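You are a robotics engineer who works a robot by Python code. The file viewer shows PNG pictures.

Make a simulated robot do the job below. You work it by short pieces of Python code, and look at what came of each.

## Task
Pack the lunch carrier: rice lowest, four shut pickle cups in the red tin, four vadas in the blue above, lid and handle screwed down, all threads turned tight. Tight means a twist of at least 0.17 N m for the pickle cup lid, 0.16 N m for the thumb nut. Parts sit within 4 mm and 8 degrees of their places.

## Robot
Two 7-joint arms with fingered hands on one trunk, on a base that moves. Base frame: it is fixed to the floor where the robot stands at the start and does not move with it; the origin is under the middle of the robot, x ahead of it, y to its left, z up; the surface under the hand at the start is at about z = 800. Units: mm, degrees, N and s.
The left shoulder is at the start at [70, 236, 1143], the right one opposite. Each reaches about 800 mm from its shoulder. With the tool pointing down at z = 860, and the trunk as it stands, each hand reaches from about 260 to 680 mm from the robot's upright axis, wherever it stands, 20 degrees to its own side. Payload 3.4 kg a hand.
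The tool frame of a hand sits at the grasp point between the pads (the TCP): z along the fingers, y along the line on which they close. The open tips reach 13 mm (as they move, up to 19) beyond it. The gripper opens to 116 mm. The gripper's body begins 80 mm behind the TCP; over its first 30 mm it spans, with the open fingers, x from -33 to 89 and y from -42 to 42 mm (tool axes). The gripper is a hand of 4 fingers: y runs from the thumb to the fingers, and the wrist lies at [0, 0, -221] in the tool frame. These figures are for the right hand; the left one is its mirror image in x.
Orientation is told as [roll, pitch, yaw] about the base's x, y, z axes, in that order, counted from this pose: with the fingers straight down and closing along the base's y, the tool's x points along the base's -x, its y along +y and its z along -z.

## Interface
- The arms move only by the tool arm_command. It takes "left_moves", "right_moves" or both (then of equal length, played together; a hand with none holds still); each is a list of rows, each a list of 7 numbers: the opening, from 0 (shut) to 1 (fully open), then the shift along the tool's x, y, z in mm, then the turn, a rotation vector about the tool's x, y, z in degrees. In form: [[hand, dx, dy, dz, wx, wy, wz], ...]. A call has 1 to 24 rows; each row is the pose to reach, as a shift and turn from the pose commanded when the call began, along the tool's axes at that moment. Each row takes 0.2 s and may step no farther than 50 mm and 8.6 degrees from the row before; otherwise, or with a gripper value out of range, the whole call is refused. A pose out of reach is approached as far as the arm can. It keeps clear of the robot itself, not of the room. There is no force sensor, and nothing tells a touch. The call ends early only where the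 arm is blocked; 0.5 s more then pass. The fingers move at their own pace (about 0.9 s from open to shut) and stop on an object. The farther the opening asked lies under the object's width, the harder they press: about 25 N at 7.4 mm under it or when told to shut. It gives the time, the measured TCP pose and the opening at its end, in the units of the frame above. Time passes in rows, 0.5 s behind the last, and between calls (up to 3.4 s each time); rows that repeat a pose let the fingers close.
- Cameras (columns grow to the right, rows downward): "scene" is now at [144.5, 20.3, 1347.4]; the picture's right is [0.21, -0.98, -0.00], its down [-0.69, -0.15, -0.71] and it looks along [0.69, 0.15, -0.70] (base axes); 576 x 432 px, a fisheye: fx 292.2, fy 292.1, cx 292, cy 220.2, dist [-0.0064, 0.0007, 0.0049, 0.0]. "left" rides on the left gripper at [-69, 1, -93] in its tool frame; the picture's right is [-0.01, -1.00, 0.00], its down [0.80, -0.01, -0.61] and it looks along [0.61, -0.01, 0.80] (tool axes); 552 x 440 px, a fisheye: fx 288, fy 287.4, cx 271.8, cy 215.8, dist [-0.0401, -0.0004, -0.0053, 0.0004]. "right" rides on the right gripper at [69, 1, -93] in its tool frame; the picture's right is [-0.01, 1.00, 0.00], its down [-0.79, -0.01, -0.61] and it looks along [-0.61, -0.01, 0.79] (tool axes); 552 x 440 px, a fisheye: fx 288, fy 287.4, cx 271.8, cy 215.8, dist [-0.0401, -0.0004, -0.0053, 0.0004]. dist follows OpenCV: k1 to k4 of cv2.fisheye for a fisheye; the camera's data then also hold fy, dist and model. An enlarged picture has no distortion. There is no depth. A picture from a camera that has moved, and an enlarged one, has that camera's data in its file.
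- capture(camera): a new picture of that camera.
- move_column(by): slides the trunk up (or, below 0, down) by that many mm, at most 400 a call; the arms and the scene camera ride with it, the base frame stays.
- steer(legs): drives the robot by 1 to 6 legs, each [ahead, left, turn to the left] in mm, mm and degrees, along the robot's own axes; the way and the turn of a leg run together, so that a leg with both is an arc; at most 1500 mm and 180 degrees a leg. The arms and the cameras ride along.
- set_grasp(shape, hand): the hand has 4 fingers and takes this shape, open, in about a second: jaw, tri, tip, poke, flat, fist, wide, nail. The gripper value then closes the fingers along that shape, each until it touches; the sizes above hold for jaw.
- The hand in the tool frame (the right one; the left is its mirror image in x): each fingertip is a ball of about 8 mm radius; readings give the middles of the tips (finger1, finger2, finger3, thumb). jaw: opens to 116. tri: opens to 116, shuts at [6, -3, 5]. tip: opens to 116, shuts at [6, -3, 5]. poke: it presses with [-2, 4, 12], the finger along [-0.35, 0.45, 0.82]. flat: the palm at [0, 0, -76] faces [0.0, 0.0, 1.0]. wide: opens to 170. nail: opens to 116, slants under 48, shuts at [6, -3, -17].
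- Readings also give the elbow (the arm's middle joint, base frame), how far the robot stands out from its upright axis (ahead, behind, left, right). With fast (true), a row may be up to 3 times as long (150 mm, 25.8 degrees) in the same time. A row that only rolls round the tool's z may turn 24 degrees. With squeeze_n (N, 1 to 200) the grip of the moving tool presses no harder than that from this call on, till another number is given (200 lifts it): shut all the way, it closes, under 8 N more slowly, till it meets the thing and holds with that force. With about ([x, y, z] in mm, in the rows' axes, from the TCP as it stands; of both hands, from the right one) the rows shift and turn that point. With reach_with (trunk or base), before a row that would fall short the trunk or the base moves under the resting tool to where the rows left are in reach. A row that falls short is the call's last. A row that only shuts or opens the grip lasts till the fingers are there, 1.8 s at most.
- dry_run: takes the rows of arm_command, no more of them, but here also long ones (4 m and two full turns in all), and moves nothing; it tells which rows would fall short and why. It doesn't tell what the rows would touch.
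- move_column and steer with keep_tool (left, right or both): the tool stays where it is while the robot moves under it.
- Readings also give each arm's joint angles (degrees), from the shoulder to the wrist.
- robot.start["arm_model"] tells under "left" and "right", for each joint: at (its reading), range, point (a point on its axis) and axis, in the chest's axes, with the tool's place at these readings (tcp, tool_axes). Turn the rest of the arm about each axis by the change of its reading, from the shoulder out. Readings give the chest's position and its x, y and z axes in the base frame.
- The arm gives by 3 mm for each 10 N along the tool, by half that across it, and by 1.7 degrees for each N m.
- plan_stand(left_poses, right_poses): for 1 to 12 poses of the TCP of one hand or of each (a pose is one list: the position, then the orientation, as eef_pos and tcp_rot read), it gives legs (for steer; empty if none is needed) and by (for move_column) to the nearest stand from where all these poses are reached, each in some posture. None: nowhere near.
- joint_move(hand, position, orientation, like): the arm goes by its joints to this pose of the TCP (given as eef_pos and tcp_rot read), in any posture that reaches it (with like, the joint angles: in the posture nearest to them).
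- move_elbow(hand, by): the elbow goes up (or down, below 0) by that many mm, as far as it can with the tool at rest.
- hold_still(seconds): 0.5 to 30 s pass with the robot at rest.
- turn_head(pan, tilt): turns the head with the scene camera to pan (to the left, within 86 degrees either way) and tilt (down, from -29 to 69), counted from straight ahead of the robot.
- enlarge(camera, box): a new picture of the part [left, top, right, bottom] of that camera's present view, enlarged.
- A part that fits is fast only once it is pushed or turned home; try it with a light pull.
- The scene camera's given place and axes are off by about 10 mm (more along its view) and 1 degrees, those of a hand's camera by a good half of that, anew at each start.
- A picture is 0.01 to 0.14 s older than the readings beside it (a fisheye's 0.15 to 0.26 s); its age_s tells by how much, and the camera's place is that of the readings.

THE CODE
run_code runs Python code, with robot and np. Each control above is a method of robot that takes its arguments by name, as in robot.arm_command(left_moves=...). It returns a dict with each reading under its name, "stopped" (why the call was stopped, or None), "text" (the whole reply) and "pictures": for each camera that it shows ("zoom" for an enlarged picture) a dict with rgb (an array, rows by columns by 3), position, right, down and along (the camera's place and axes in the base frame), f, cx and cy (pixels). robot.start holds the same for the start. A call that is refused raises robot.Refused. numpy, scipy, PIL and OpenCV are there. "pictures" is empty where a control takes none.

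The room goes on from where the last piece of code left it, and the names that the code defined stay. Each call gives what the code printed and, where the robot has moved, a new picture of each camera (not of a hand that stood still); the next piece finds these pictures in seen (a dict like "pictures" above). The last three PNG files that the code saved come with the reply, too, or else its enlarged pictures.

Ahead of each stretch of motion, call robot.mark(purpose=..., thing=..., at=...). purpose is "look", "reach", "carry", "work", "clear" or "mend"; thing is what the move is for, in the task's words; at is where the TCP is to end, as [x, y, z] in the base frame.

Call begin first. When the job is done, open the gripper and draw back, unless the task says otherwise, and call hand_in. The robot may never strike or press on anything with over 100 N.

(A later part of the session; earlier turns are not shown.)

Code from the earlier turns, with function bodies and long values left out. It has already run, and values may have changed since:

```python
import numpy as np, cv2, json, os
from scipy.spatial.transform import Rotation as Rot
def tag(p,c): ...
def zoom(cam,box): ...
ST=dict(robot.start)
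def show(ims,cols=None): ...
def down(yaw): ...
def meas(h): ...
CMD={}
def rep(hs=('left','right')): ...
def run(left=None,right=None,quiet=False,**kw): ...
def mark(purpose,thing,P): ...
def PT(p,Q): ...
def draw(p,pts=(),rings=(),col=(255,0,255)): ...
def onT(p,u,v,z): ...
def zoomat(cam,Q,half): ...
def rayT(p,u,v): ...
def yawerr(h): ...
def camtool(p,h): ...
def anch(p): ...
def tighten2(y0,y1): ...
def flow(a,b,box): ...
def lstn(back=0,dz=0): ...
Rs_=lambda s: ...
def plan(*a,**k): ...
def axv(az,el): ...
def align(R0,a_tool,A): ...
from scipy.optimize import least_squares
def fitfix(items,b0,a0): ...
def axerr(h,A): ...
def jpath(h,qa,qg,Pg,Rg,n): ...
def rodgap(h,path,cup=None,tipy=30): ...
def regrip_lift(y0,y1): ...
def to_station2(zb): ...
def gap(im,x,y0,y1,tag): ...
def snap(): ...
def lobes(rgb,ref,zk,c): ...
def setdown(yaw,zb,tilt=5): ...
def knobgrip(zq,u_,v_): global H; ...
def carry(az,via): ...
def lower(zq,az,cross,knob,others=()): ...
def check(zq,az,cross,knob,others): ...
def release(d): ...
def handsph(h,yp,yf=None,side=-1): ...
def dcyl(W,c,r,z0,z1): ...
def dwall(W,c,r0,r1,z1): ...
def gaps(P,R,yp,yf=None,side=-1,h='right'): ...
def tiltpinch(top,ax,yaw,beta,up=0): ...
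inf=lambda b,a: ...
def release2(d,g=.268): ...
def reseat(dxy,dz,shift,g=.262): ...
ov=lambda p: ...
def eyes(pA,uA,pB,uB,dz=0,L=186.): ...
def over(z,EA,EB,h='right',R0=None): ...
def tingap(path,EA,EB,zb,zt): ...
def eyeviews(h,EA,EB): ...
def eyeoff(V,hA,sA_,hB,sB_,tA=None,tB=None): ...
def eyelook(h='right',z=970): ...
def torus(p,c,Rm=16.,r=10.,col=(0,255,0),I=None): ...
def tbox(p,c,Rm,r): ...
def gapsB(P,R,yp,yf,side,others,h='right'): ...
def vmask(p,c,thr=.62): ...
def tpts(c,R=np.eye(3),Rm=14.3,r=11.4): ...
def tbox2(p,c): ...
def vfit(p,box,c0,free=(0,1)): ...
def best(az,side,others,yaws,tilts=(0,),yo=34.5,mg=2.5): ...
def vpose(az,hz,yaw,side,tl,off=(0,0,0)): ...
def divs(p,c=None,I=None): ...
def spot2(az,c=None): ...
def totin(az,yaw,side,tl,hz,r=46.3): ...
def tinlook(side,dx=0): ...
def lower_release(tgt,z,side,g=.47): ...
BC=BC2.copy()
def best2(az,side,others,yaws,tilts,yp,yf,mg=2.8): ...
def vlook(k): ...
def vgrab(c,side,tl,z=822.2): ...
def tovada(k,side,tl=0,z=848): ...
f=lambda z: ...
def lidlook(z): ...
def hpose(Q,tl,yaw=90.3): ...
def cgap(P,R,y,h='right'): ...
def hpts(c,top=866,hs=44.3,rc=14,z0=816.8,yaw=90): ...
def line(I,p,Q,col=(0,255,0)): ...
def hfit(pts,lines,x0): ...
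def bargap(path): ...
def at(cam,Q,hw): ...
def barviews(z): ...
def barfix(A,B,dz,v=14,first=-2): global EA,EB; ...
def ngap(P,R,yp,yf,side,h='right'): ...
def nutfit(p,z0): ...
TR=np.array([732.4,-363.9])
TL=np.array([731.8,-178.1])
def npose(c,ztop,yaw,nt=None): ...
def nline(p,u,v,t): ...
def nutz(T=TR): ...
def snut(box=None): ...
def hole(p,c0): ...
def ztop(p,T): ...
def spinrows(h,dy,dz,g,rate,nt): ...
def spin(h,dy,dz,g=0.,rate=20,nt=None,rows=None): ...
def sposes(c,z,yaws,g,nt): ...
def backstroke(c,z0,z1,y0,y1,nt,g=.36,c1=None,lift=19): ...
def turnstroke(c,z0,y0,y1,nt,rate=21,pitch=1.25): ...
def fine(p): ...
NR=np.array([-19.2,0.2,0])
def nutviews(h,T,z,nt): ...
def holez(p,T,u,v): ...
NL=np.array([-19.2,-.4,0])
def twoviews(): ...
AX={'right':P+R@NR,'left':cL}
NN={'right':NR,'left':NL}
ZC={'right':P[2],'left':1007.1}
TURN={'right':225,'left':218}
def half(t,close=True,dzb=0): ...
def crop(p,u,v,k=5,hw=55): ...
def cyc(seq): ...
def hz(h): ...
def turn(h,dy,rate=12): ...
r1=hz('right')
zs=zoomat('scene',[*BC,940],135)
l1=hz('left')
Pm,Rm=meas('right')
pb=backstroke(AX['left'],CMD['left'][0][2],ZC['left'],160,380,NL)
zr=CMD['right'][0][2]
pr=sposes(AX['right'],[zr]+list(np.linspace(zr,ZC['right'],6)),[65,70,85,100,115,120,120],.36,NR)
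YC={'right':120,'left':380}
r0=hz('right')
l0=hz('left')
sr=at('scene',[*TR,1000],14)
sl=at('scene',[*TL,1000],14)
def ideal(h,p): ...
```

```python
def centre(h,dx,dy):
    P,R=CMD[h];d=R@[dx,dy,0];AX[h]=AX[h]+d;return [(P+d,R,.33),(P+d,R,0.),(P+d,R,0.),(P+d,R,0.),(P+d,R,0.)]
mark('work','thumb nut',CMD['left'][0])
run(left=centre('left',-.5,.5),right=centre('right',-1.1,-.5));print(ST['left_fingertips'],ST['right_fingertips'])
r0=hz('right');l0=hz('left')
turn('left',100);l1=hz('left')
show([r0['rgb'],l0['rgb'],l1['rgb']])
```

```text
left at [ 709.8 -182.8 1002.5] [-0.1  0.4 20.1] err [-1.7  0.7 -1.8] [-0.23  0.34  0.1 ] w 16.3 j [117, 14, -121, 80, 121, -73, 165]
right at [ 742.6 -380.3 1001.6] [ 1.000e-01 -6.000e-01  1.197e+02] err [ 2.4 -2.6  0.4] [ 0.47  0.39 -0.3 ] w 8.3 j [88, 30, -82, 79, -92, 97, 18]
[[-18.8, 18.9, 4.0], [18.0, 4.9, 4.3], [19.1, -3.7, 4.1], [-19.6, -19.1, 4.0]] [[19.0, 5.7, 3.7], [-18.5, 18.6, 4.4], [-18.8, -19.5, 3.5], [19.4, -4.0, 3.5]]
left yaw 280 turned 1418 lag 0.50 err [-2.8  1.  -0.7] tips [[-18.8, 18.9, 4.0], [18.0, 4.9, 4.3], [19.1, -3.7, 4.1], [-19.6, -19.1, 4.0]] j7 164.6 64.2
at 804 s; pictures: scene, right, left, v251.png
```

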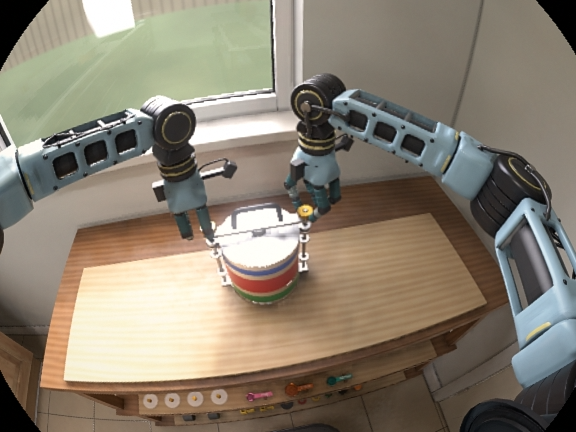

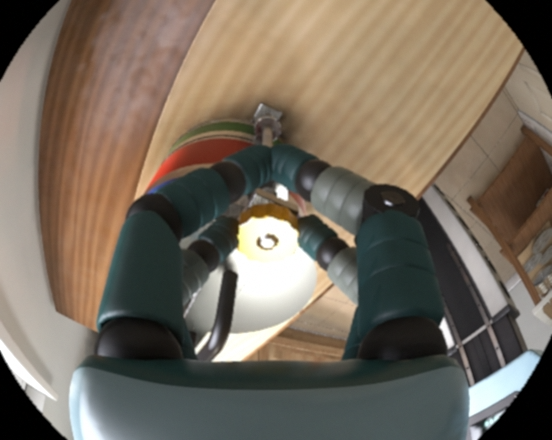

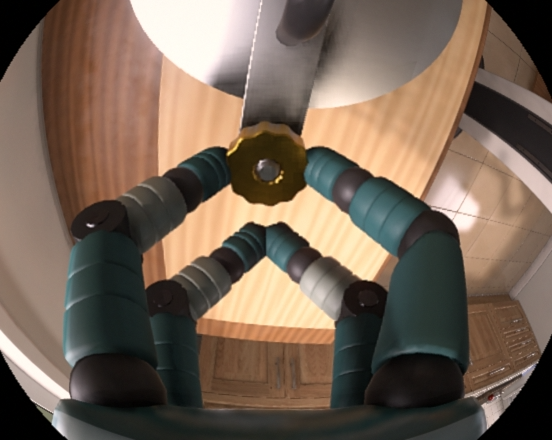

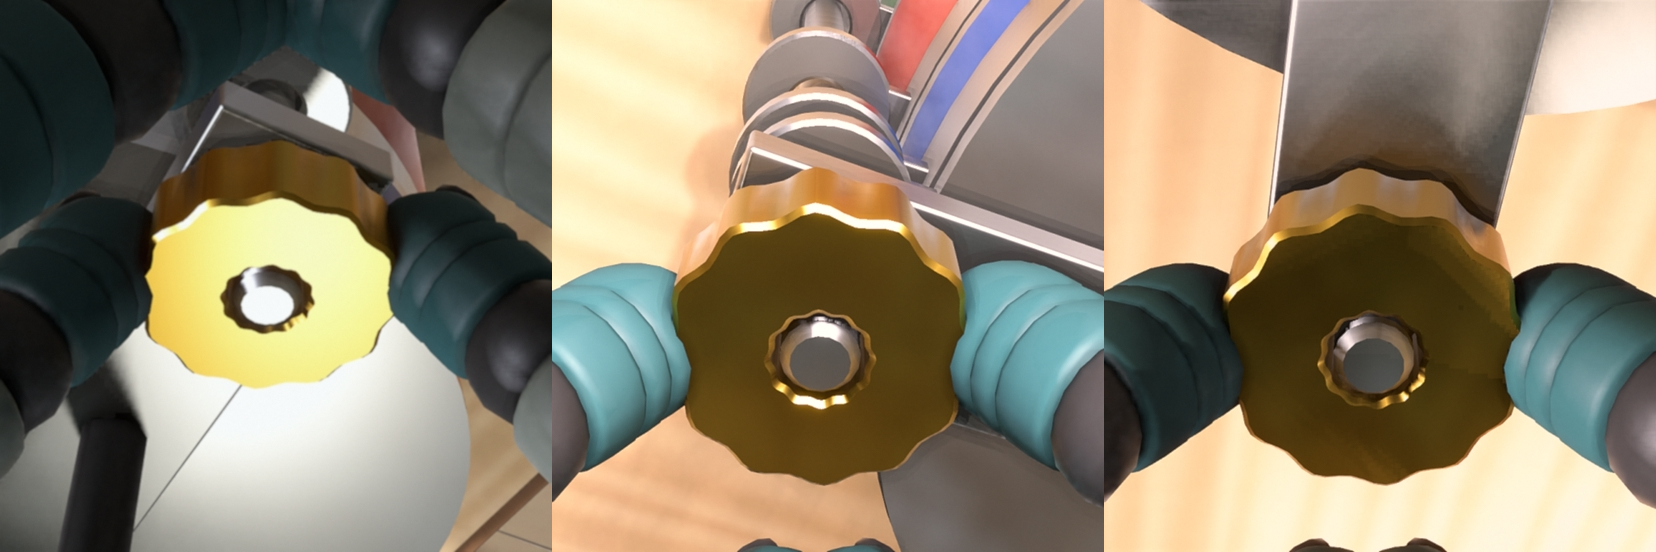

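```python
def topview(p,uv,z=1003.,k=15,hw=18):
    c=onT(p,*uv,z);g=(np.arange(2*hw*k)+.5)/k-hw;Tn,Nn=np.meshgrid(-g,-g)
    Q=np.c_[c[0]+Nn.ravel(),c[1]+Tn.ravel(),np.full(Nn.size,z)];m=PT(p,Q).reshape(len(g),len(g),2).astype(np.float32)
    return cv2.remap(p['rgb'],m[...,0],m[...,1],cv2.INTER_LINEAR)
def lobes(im,k=15):
    """phase (deg, mod 30, counter-clockwise from above) of the lobes, from the edge of the bore and of the rim"""
    G=cv2.GaussianBlur(im.astype(np.float32),(0,0),1.2);c=im.shape[0]/2-.5;a=np.radians(np.arange(0,360,1.));o=[]
    for r0,r1 in((4.6,5.9),(13.6,15.6)):
        rs=np.arange(r0,r1,.05);X=(c+k*rs[:,None]*np.cos(a)).astype(np.float32);Y=(c-k*rs[:,None]*np.sin(a)).astype(np.float32)
        S=cv2.remap(G,X,Y,cv2.INTER_LINEAR);D=np.linalg.norm(np.gradient(np.log(S+20),axis=0),axis=2)**2;r=(D*rs[:,None]).sum(0)/D.sum(0);w=np.minimum(D.sum(0),np.percentile(D.sum(0),60))
        r=r-np.convolve(np.r_[r[-15:],r,r[:14]],np.ones(30)/30,'valid');z=(w*r*np.exp(12j*a)).sum()/w.sum();o+=[round(np.degrees(np.angle(z))/12%30,1),round(abs(z),2)]
    return o
def bore(h,p):
    return {'left':(268,358),'right':(268,299)}[h]
T0=topview(l0,(268,360));T1=topview(l1,(268,358));print(lobes(T0),lobes(T1))
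turn('left',12,rate=6);l2=hz('left');T2=topview(l2,(268,358));print(lobes(T2))
show([T0,T1,T2,l2['rgb']],2)
```

```text
[np.float64(21.7), np.float64(0.05), np.float64(21.6), np.float64(0.22)] [np.float64(16.9), np.float64(0.03), np.float64(15.0), np.float64(0.21)]
left yaw 268 turned 1430 lag 0.60 err [-1.   4.5 -0.7] tips [[-19.2, 18.2, 3.3], [18.0, 4.9, 4.3], [19.1, -3.7, 4.1], [-17.8, -19.0, 4.0]] j7 64.2 51.2
[np.float64(0.1), np.float64(0.04), np.float64(19.7), np.float64(0.07)]
at 806 s; pictures: scene, left, v252.png
```

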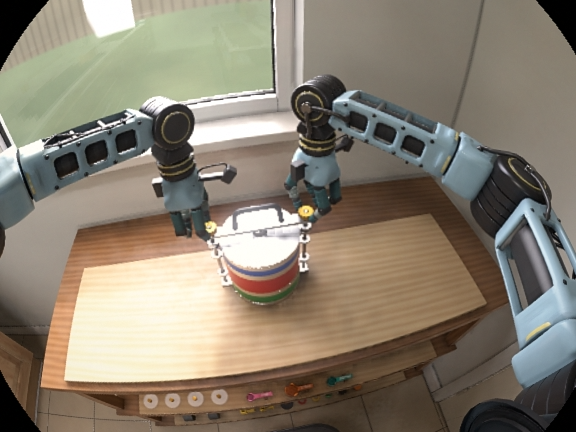

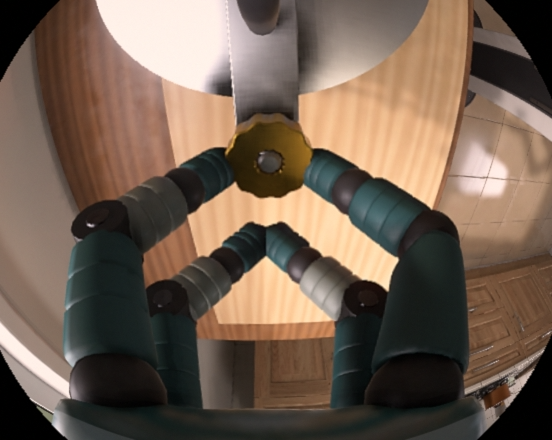

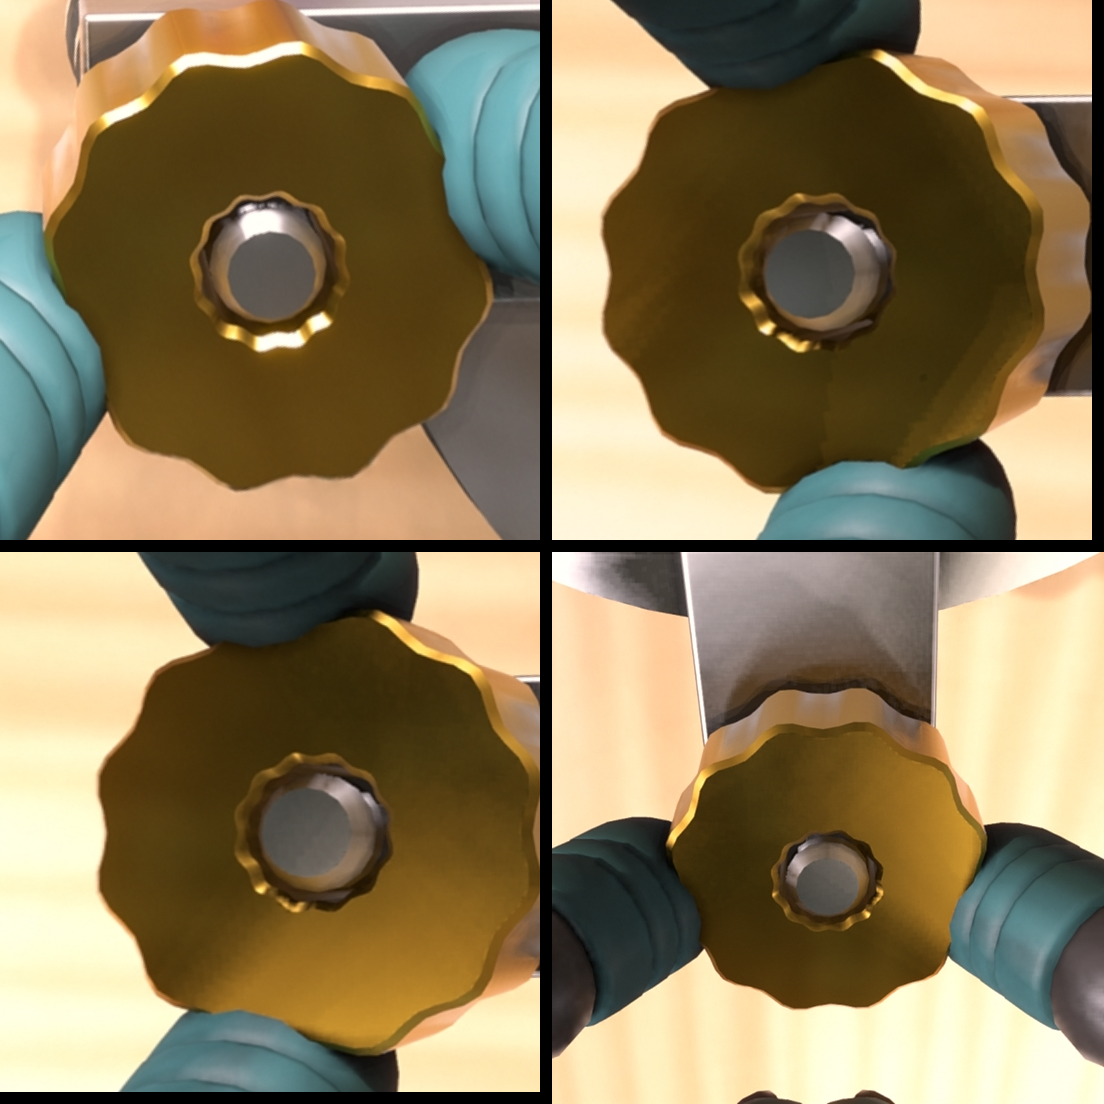

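```python
def cap(h): return anch(tag(robot.capture(camera=h)['pictures'][h],h))
def springback(h,A,B,PR):
    """motion of the tool from picture A to picture B (tool axes), from the board and the floor"""
    ga,gb=[cv2.cvtColor(p['rgb'],cv2.COLOR_RGB2GRAY) for p in(A,B)]
    nz=lambda g:np.clip(128+300*(cv2.GaussianBlur(g.astype(np.float32),(0,0),.9)/(cv2.GaussianBlur(g.astype(np.float32),(0,0),7)+4)-1),0,255).astype(np.uint8);ga,gb=nz(ga),nz(gb)
    m=np.zeros(ga.shape,np.uint8);cv2.circle(m,(272,216),285,255,-1);m[:8]=0;m[:,:8]=0;m[:,-8:]=0
    cv2.fillPoly(m,[np.array([(40,440),(45,205),(175,130),(365,130),(490,205),(500,440)])],0)
    pts=cv2.goodFeaturesToTrack(ga,500,.01,6,mask=m)
    q,st,er=cv2.calcOpticalFlowPyrLK(ga,gb,pts,None,winSize=(19,19),maxLevel=1);X=[];D=[]
    for a,b,s in zip(pts[:,0],q[:,0],st[:,0]):
        if not s: continue
        o_,dv=rayT(A,*a)
        if dv[2]>-.15*np.linalg.norm(dv): continue
        f=lambda z:o_+dv*(z-o_[2])/dv[2]
        if any(np.linalg.norm(f(z)[:2]-BC)<125 for z in(1030,1000,960,900,850,809)): continue
        w=f(805)
        if 525<w[0]<1000 and -790<w[1]<290: X.append(w)
        elif w[0]<470: X.append(f(0))
        else: continue
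        D.append(b-a)
    X=np.array(X);D=np.array(D);P,R=PR;u0=PT(A,X)
    def res(x):
        Q=Rot.from_rotvec(x[3:],degrees=True).as_matrix();L=((X-P)@R-x[:3])@Q;return (PT(A,P+L@R.T)-u0-D).ravel()
    s=least_squares(res,np.zeros(6),loss='cauchy',f_scale=.15,x_scale=[1,1,1,.2,.2,.2],diff_step=None);J=s.jac;sg=1.48*np.median(np.abs(s.fun));sd=np.sqrt(np.diag(np.linalg.inv(J.T@J)))*sg
    print('n',len(X),'floor',(X[:,2]<1).sum(),'shift',s.x[:3].round(2),'turn',s.x[3:].round(3),'sd',sd.round(3),'rms',round(sg,2));return s.x
A_=cap('left');A2=cap('left');PR=meas('left');print('same state:');springback('left',A_,A2,PR)
print('loaded lag %.2f'%yawerr('left'),ST['left_joint angles'][6])
P,R=CMD['left'];mark('work','thumb nut',P);run(left=[(P,R,.36)]);print('free lag %.2f'%yawerr('left'),ST['left_joint angles'][6])
B_=cap('left');x=springback('left',A2,B_,PR)
l3=hz('left');show([A2['rgb'],B_['rgb'],ideal('left',l3)])
```

```text
same state:
n 35 floor 35 shift [-0.12 -2.6  -0.02] turn [-0.035  0.03   0.015] sd [0.453 0.863 0.647 0.016 0.017 0.004] rms 0.03
loaded lag 0.60 51.2
left at [ 729.7 -157.8 1002.8] [ -0.4  -0.4 -91.8] err [-1.   0.5 -1.1] [-0.39  0.41  0.2 ] w 41.4 j [108, 20, -110, 77, 110, -80, 51]
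free lag 0.20 51.1
n 37 floor 37 shift [-0.98 -0.43  1.49] turn [ 0.047 -0.187  0.266] sd [2.35  4.834 3.563 0.087 0.105 0.026] rms 0.14
at 810 s; pictures: scene, left, v253.png
```

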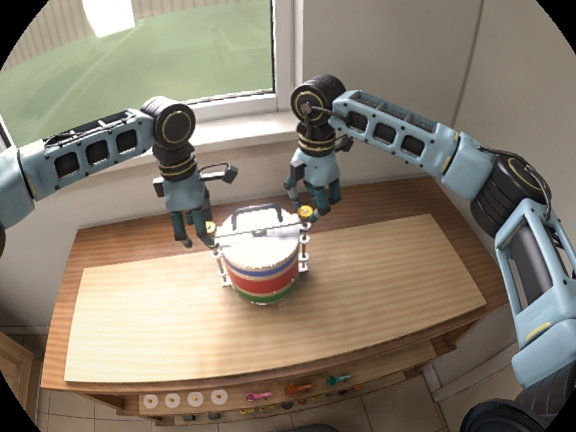

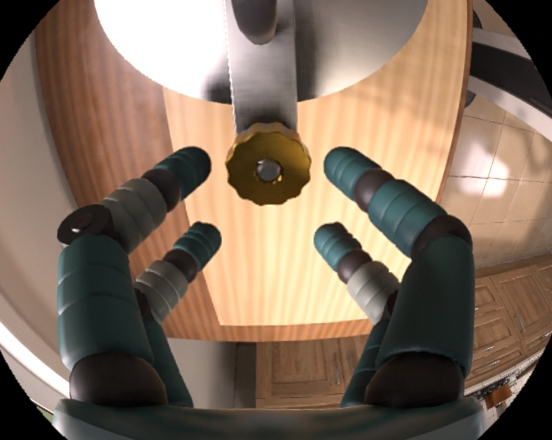

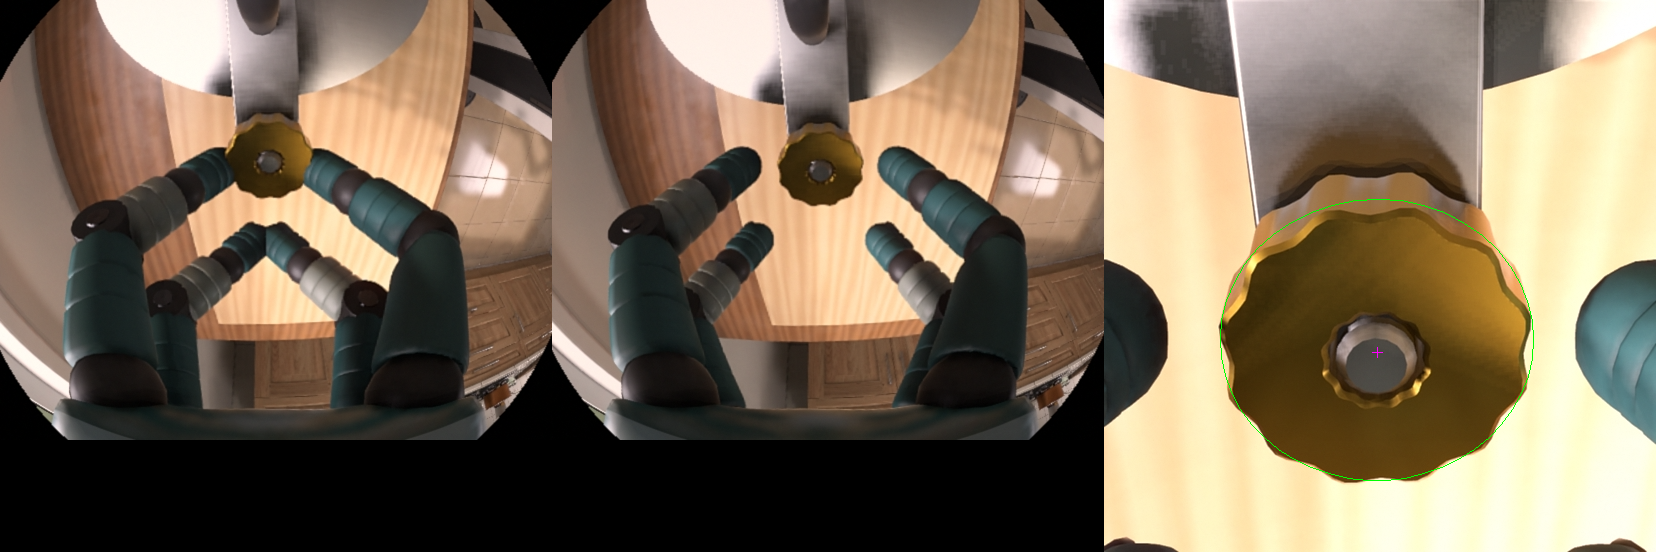

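```python
for y in(250,260,270,280,290,300):
    print(y,[ngap(np.r_[TL,1004.3],down(y),yy,yy,-1,'left') for yy in(5,12,20,29)])
Pm,Rm=meas('left');cl=onT(l3,272,361,1003);o_=Rm.T@(cl-Pm);print(cl,o_)
sl=at('scene',[*TL,1000],14);r0=hz('right');show([sl['rgb'],ideal('right',r0)])
```

```text
250 [(12.0, 2.3), (11.6, 2.3), (12.9, 2.3), (15.4, 7.2)]
260 [(14.0, 2.3), (15.2, 2.3), (17.1, 4.8), (21.4, 10.2)]
270 [(16.2, 2.3), (18.0, 2.5), (21.8, 6.8), (27.4, 13.1)]
280 [(14.2, 2.3), (15.4, 2.3), (17.5, 5.3), (21.9, 10.7)]
290 [(12.1, 2.3), (11.9, 2.3), (13.2, 2.4), (15.8, 7.6)]
300 [(10.5, 2.3), (8.8, 2.3), (8.4, 2.3), (10.0, 3.6)]
[ 729.3 -176.1 1003. ] [-18.33507274   0.17109197  -0.07319606]
at 812 s; pictures: v254.png
```

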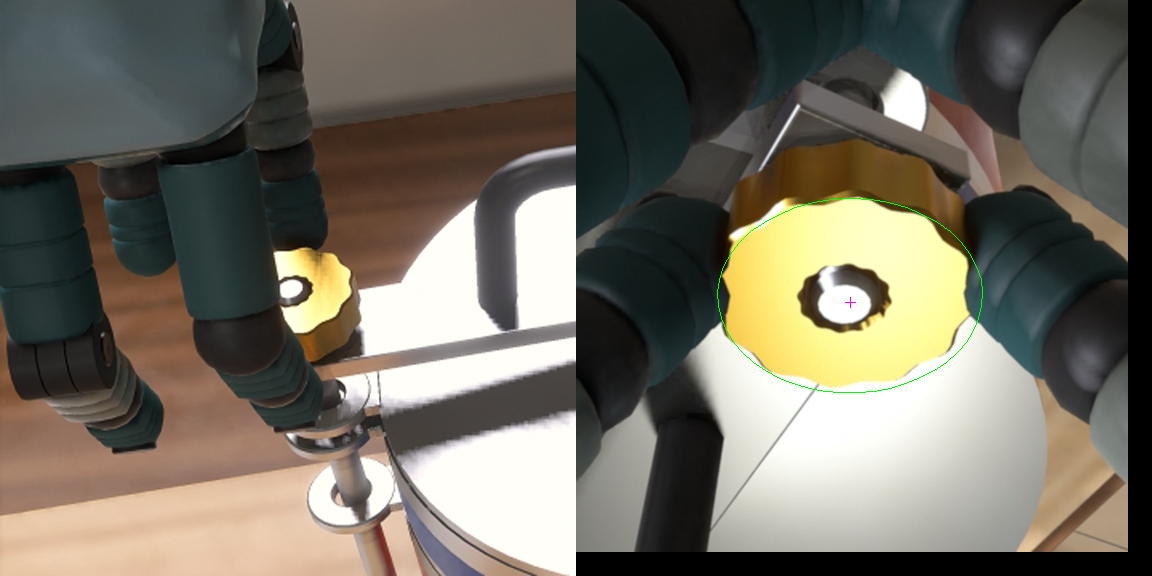

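```python
P,R=CMD['left'];C4={'left':P+R@[-18.4,.2,0]+[0,0,.8]}
mark('work','thumb nut',C4['left'])
run(left=plan('left',[(C4['left'],down(282),.36,40)],smooth=.3));lb=yawerr('left')
l4=anch(zoom('left',[185,110,355,280]));Pm,Rm=meas('left')
show([draw(l4,pts=[Pm+Rm@[0,0,1.8]],rings=[(Pm+Rm@[0,0,1.8],15)])])
```

```text
left at [ 730.1 -175.9 1004.2] [ -0.5  -0.1 -77.8] err [-0.2  0.7 -0.5] [-0.2   0.47  0.2 ] w 41.3 j [108, 16, -110, 75, 111, -80, 66]
at 813 s; pictures: scene, left, v255.png
```

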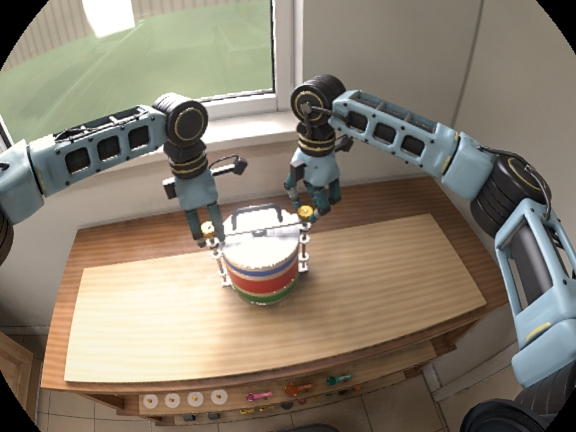

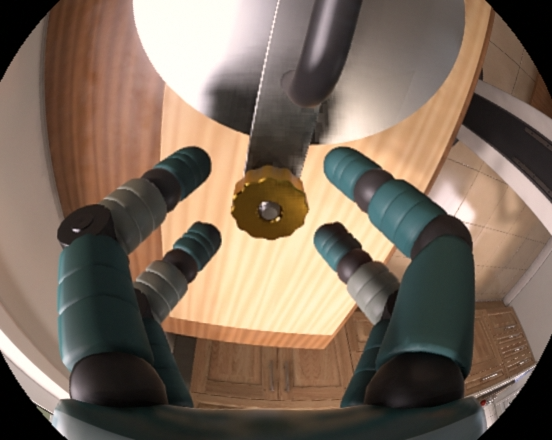

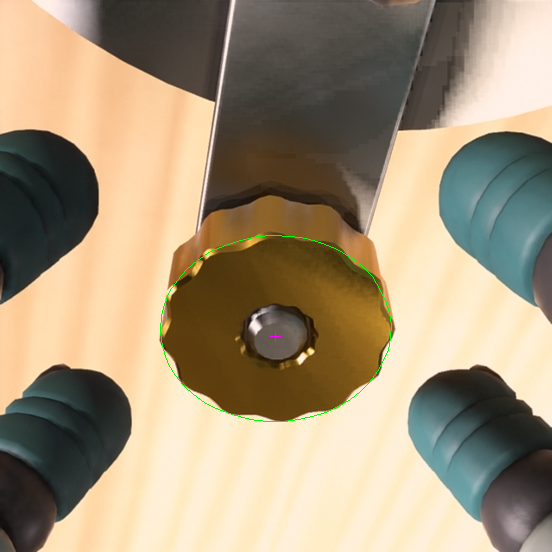

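```python
P,R=CMD['left'];F0=cap('left')
run(left=[(P,R,0.)]*4);print(ST['left_fingertips'])
l5=anch(zoom('left',[185,110,355,280]));F1=cap('left');PR=meas('left');springback('left',F0,F1,PR)
ft=np.array(ST['left_fingertips'])
if np.abs(ft[:,1]).max()<13:
    run(left=[(P,down(282-a),0.) for a in(3,7,10)]);print(ST['left_fingertips'])
l6=anch(zoom('left',[185,110,355,280]))
T0=topview(l4,(278,336));T1=topview(l6,(278,336));print(lobes(T0),lobes(T1))
show([l5['rgb'],l6['rgb'],T0,T1],2)
```

```text
left at [ 730.1 -175.8 1003.4] [ -0.6   0.  -77.8] err [-0.2  0.8 -1.3] [-0.13  0.59  0.2 ] w 4.0 j [108, 16, -110, 75, 111, -81, 66]
[[-18.9, 4.5, 2.1], [19.1, 4.6, 3.6], [18.5, -0.9, 2.7], [-19.6, -6.6, 2.0]]
n 24 floor 24 shift [-1.97 11.65 -7.48] turn [ 0.135 -0.107  0.03 ] sd [1.783 4.011 2.58  0.081 0.076 0.02 ] rms 0.09
left at [ 729.6 -176.1 1003.5] [ -0.4  -0.3 -87.7] err [-0.7  0.6 -1.2] [-0.31  0.39  0.3 ] w 1.3 j [107, 17, -109, 75, 110, -81, 56]
[[-18.8, 2.5, 1.7], [18.8, 1.9, 1.2], [19.1, -3.8, 4.9], [-21.3, -3.3, 1.5]]
[np.float64(15.8), np.float64(0.06), np.float64(15.5), np.float64(0.21)] [np.float64(12.7), np.float64(0.0), np.float64(17.5), np.float64(0.09)]
at 821 s; pictures: scene, left, v256.png
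```

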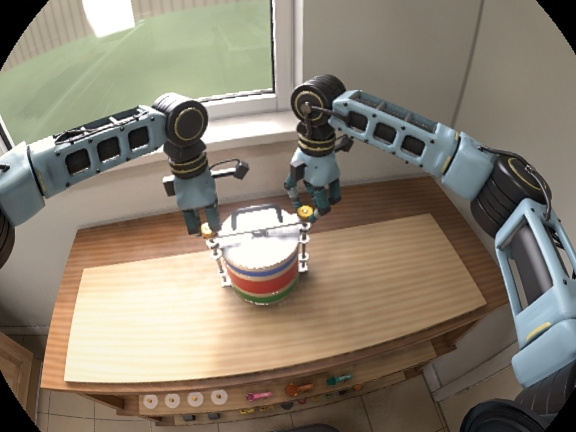

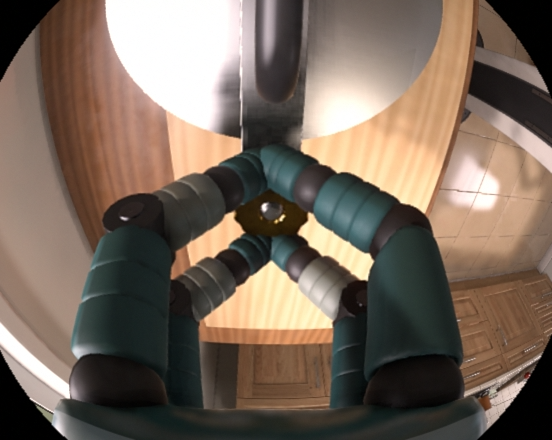

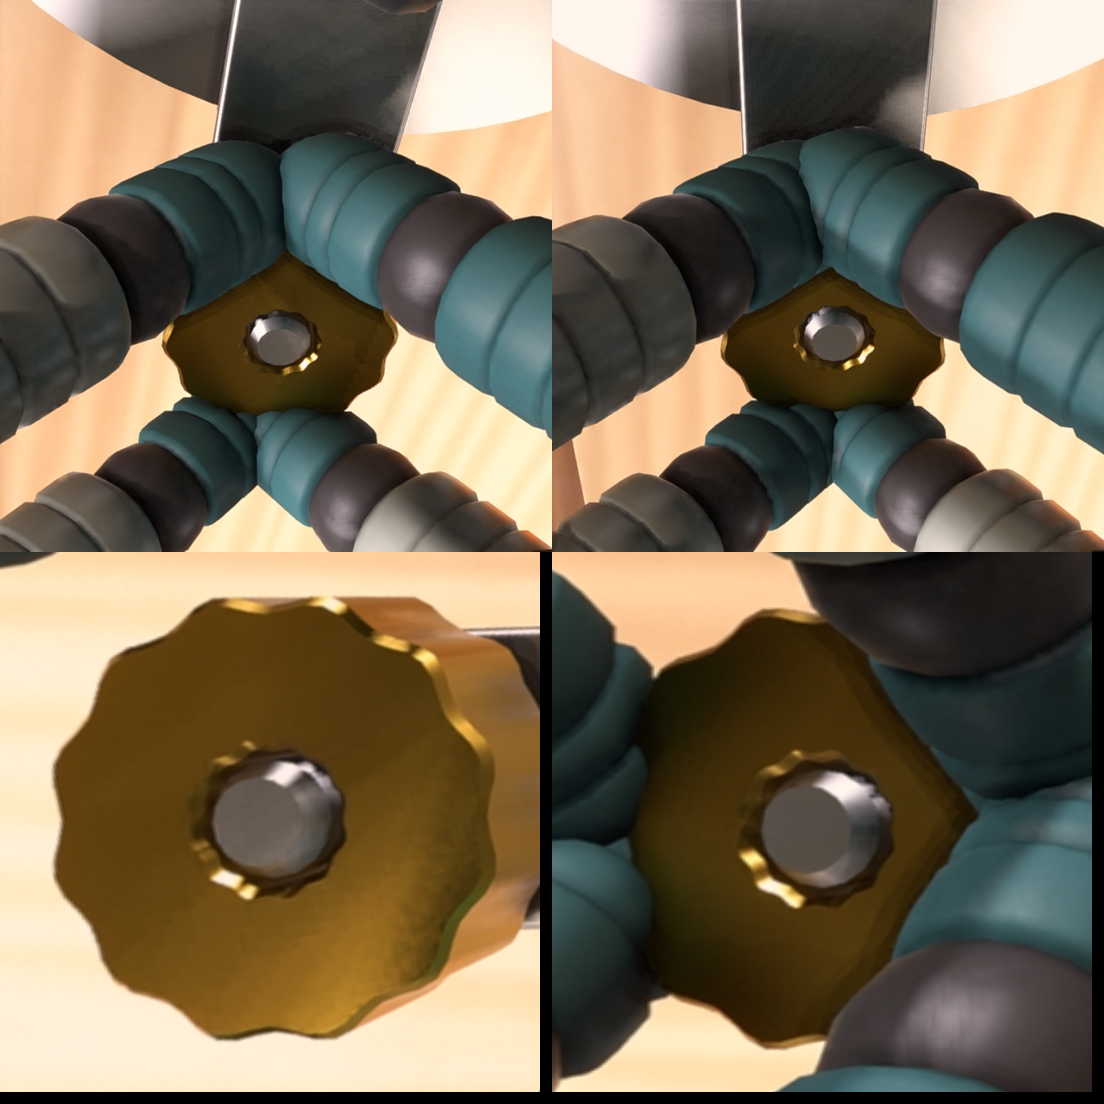

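```python
P,R=CMD['left'];AX['left']=P+[0,0,0];zl_=P[2]-2.7
Pq,Rq,_=sposes(AX['left'],zl_,[278],.36,NL)[0];print([ngap(Pq+[0,0,0],Rq,yy,yf,-1,'left') for yy,yf in((29,29),(18.5,5))])
mark('work','thumb nut',Pq)
run(left=[(P,R,.36)],quiet=True);print(ST['left_fingertips'])
run(left=plan('left',[(np.r_[Pq[:2],P[2]],Rq,.36,45),(Pq,Rq,.36,15)],smooth=.2));YC['left']=278
l0=hz('left');Pm,Rm=meas('left');c=Pm+Rm@[-19.2,0,-.8]
show([draw(l0,pts=[c],rings=[(c,15)])])
```

```text
[(35.0, 10.6), (35.0, 3.4)]
[[-19.6, 28.8, 5.1], [18.8, 29.9, 3.7], [18.9, -29.7, 3.7], [-19.2, -28.8, 5.1]]
left at [ 726.8 -156.3 1000.7] [ -0.3   0.  -81.8] err [-1.2  1.3 -1.3] [-0.04  0.3   0.2 ] w 42.2 j [109, 20, -112, 78, 111, -80, 62]
at 824 s; pictures: scene, left, v257.png
```

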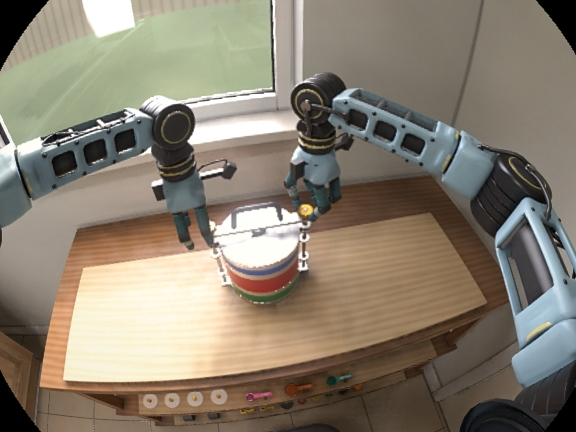

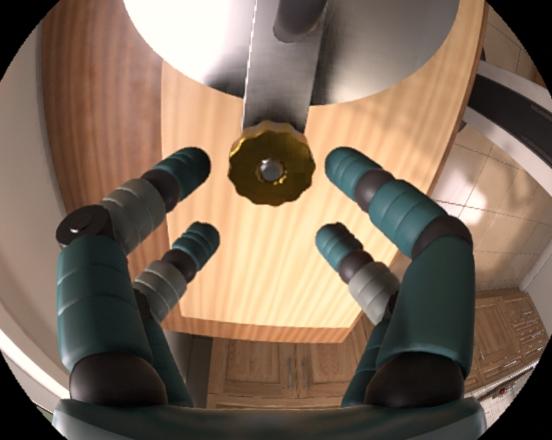

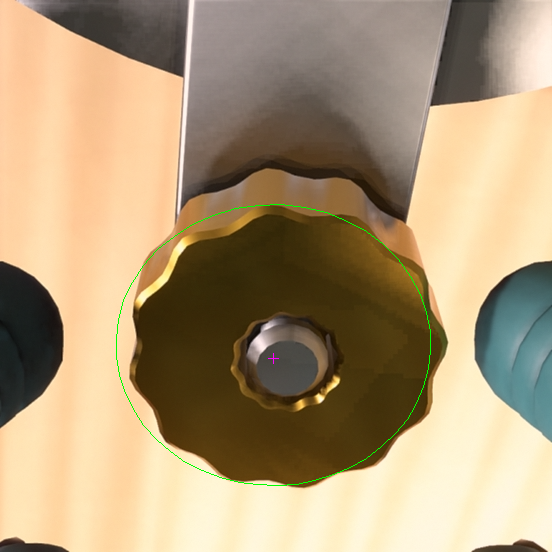

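```python
def snaps(h):
    if h=='left': B=[([215,347,335,395],150),([465,140,535,230],0),([15,130,60,200],None),([245,140,300,195],1003),([120,0,400,110],968)]
    else: B=[([205,305,335,355],150),([430,60,510,160],0),([240,215,300,262],1003)]
    return [(anch(zoom(h,b)),z) for b,z in B if z is not None]
def sb2(SA,SB,PR):
    X=[];D=[];I=[]
    for i,((A,z),(B,_)) in enumerate(zip(SA,SB)):
        ga,gb=[cv2.cvtColor(p['rgb'],cv2.COLOR_RGB2GRAY).astype(np.float32) for p in(A,B)]
        nz=lambda g:np.clip(128+250*(cv2.GaussianBlur(g,(0,0),1.2)/(cv2.GaussianBlur(g,(0,0),10)+4)-1),0,255).astype(np.uint8);ga,gb=nz(ga),nz(gb)
        m=np.zeros(ga.shape,np.uint8);m[40:-40,40:-40]=255
        hsv=[cv2.cvtColor(p['rgb'],cv2.COLOR_RGB2HSV) for p in(A,B)];teal=np.any([(q[...,0]>75)&(q[...,0]<105)&(q[...,1]>60) for q in hsv],0).astype(np.uint8);m[cv2.dilate(cv2.morphologyEx(teal,cv2.MORPH_OPEN,np.ones((7,7))),np.ones((70,70)))>0]=0
        pts=cv2.goodFeaturesToTrack(ga,40,.05,14,mask=m,blockSize=9)
        if pts is None: continue
        q,st,er=cv2.calcOpticalFlowPyrLK(ga,gb,pts,None,winSize=(35,35),maxLevel=3)
        for a,b,s in zip(pts[:,0],q[:,0],st[:,0]):
            if s:
                o_,dv=rayT(A,*a);X.append(o_+dv*(z-o_[2])/dv[2]);D.append(b-a);I.append(i)
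    X=np.array(X);D=np.array(D);I=np.array(I);P,R=PR
    pj=lambda W:np.vstack([PT(SA[i][0],W[I==i]) for i in np.unique(I)]);u0=pj(X)
    def res(x):
        Q=Rot.from_rotvec(x[3:],degrees=True).as_matrix();L=((X-P)@R-x[:3])@Q;return (pj(P+L@R.T)-u0-D).ravel()
    s=least_squares(res,np.zeros(6),loss='soft_l1',f_scale=.4,x_scale=[1,1,1,.2,.2,.2]);s=least_squares(res,s.x,loss='cauchy',f_scale=.4,x_scale=[1,1,1,.2,.2,.2]);J=s.jac;sg=1.48*np.median(np.abs(s.fun));sd=np.sqrt(np.diag(np.linalg.inv(J.T@J)))*sg
    print('n',np.bincount(I),'shift',s.x[:3].round(2),'turn',s.x[3:].round(3),'sd',sd.round(3),'rms',round(sg,2));return s.x
run(left=centre('left',.3,-1.4));print(ST['left_fingertips'])
l0=hz('left');S0=snaps('left');PR=meas('left');lag0=yawerr('left')
turn('left',6,rate=3);S1=snaps('left');l1=hz('left');print('lag before %.2f'%lag0)
show([l0['rgb'],l1['rgb']]+[p['rgb'] for p,z in S1],3)
```

```text
left at [ 725.3 -155.8 1001.4] [ -0.3   0.1 -81.9] err [-1.3  1.6 -0.6] [0.06 0.31 0.1 ] w 18.5 j [109, 20, -112, 79, 111, -80, 62]
[[-19.4, 21.7, 4.5], [18.3, 5.7, 4.8], [18.9, -7.2, 5.3], [-18.5, -22.7, 5.8]]
left yaw 272 turned 1436 lag 0.50 err [-1.1  4.6 -1.1] tips [[-19.4, 17.8, 4.4], [19.1, 3.6, 3.8], [19.4, -5.9, 3.9], [-19.4, -18.8, 3.4]] j7 61.5 55.8
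lag before 0.10
at 831 s; pictures: scene, left, v258.png
```

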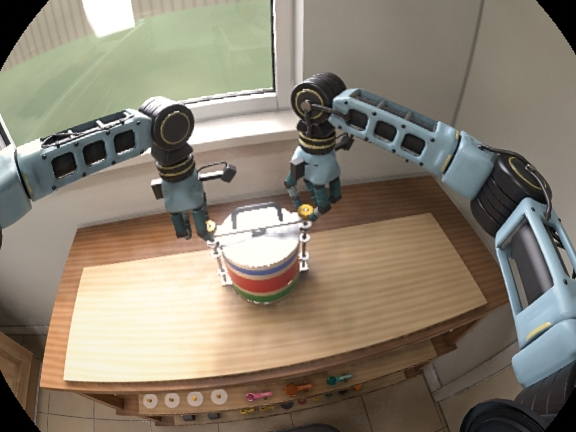

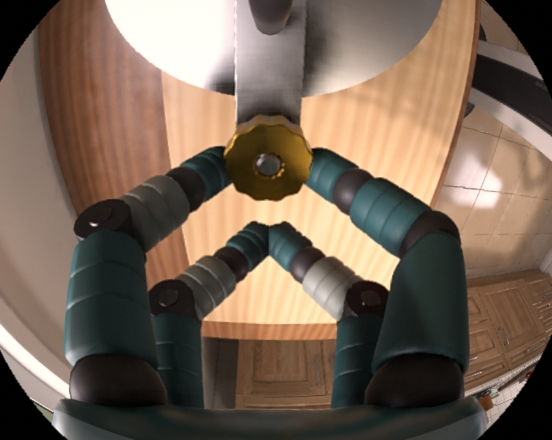

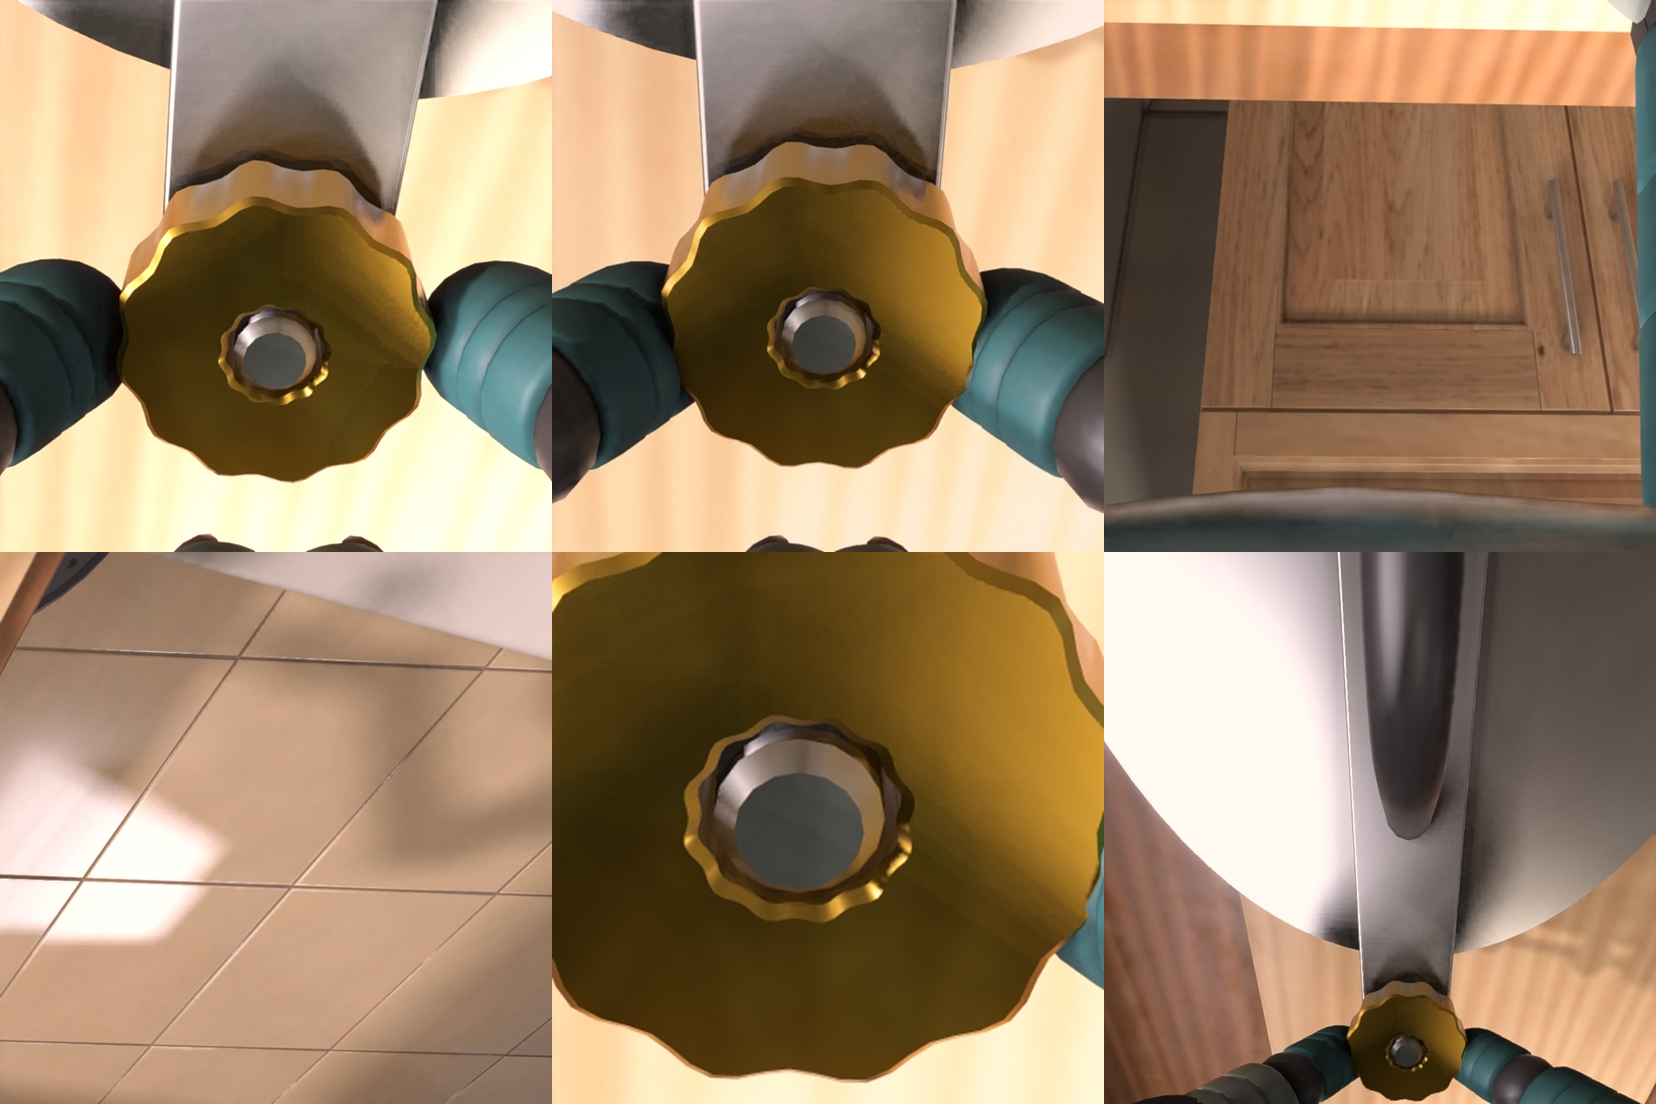

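```python
turn('left',4,rate=2);S1=snaps('left');l2=hz('left');PR=meas('left');la=yawerr('left');Pa=meas('left')[0]
P,R=CMD['left'];run(left=[(P,R,.36)]);S2=snaps('left');l3=hz('left');print('lag loaded %.2f free %.2f'%(la,yawerr('left')))
x=sb2(S1,S2,PR)
T=topview(l3,(275,357));print(lobes(T));show([l2['rgb'],l3['rgb'],T])
```

```text
left yaw 268 turned 1440 lag 0.80 err [ 0.3  4.4 -1.4] tips [[-18.4, 17.6, 3.7], [19.1, 3.6, 3.8], [19.4, -5.9, 3.9], [-19.4, -18.8, 3.4]] j7 55.8 51.9
left at [ 729.5 -156.9 1002. ] [ -0.2  -0.2 -91.6] err [-0.5  0.4  0. ] [-0.19  0.21  0.4 ] w 41.4 j [108, 20, -110, 78, 110, -80, 52]
lag loaded 0.80 free 0.40
n [39 10 18 13] shift [ -5.72   0.3  -10.14] turn [ 0.063 -0.332  0.788] sd [1.512 0.154 2.8   0.127 0.047 0.054] rms 2.79
[np.float64(3.3), np.float64(0.01), np.float64(15.3), np.float64(0.15)]
at 834 s; pictures: scene, left, v259.png
```

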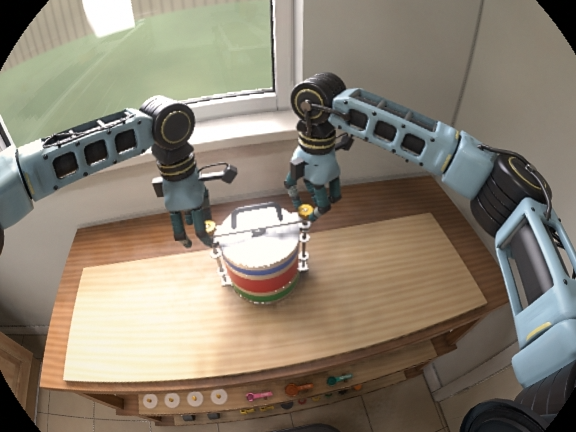

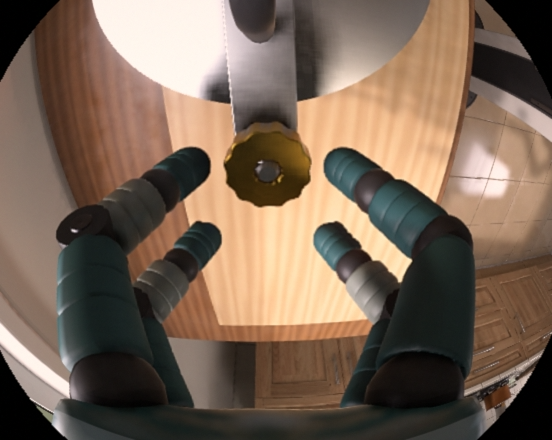

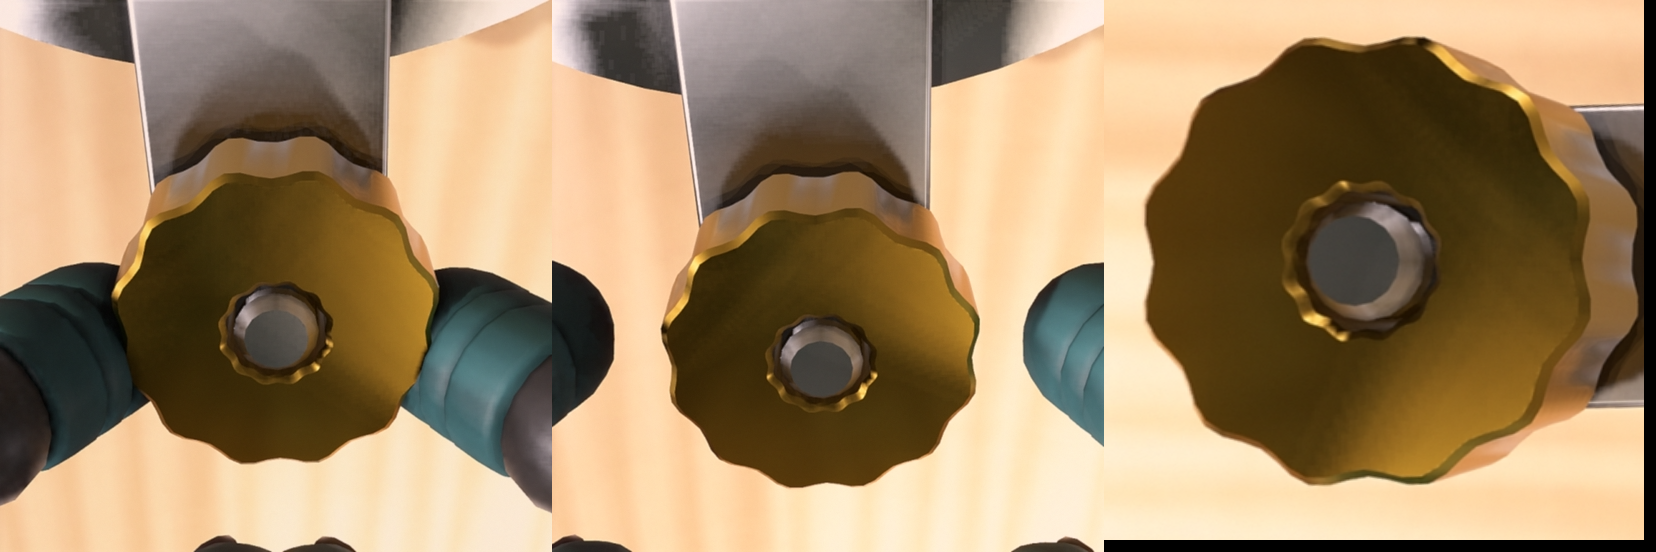

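```python
def sb3(SA,SB,PR,tr):
    X=[];D=[];I=[]
    for i,((A,z),(B,_)) in enumerate(list(zip(SA,SB))[:2]):
        ga,gb=[cv2.cvtColor(p['rgb'],cv2.COLOR_RGB2GRAY).astype(np.float32) for p in(A,B)]
        nz=lambda g:np.clip(128+250*(cv2.GaussianBlur(g,(0,0),1.2)/(cv2.GaussianBlur(g,(0,0),10)+4)-1),0,255).astype(np.uint8);ga,gb=nz(ga),nz(gb)
        m=np.zeros(ga.shape,np.uint8)
        if i==0: m[140:440,90:490]=255
        else: m[70:-40,60:-40]=255
        pts=cv2.goodFeaturesToTrack(ga,40,.05,14,mask=m,blockSize=9)
        q,st,er=cv2.calcOpticalFlowPyrLK(ga,gb,pts,None,winSize=(35,35),maxLevel=2);d=(q-pts)[:,0];md=np.median(d,0);ok=(st[:,0]>0)&(np.linalg.norm(d-md,axis=1)<3);print(i,ok.sum(),md.round(2))
        for a,e in zip(pts[ok,0],d[ok]):
            o_,dv=rayT(A,*a);X.append(o_+dv*(z-o_[2])/dv[2]);D.append(e);I.append(i)
    X=np.array(X);D=np.array(D);I=np.array(I);P,R=PR
    pj=lambda W:np.vstack([PT(SA[i][0],W[I==i]) for i in np.unique(I)]);u0=pj(X)
    def res(x):
        Q=Rot.from_rotvec(x,degrees=True).as_matrix();L=((X-P)@R-tr)@Q;return (pj(P+L@R.T)-u0-D).ravel()
    s=least_squares(res,np.zeros(3),loss='soft_l1',f_scale=.4);sg=1.48*np.median(np.abs(s.fun));sd=np.sqrt(np.diag(np.linalg.inv(s.jac.T@s.jac)))*sg
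    print('turn',s.x.round(3),'sd',sd.round(3),'rms',round(sg,2));return s.x
for tr in([-3.2,-.6,0],[-3.2,0,0],[-2,-.6,0]): sb3(S1,S2,PR,np.array(tr))
show([S1[0][0]['rgb'],S2[0][0]['rgb'],S1[1][0]['rgb'],S2[1][0]['rgb']],2)
```

```text
0 18 [16.47  4.39]
1 7 [ 3.1  -3.54]
turn [ 0.377 -0.18   0.884] sd [0.033 0.015 0.018] rms 0.81
0 18 [16.47  4.39]
1 7 [ 3.1  -3.54]
turn [ 0.387 -0.181  0.875] sd [0.031 0.014 0.017] rms 0.78
0 18 [16.47  4.39]
1 7 [ 3.1  -3.54]
turn [ 0.4   -0.19   0.889] sd [0.034 0.016 0.018] rms 0.84
at 834 s; pictures: v260.png
```

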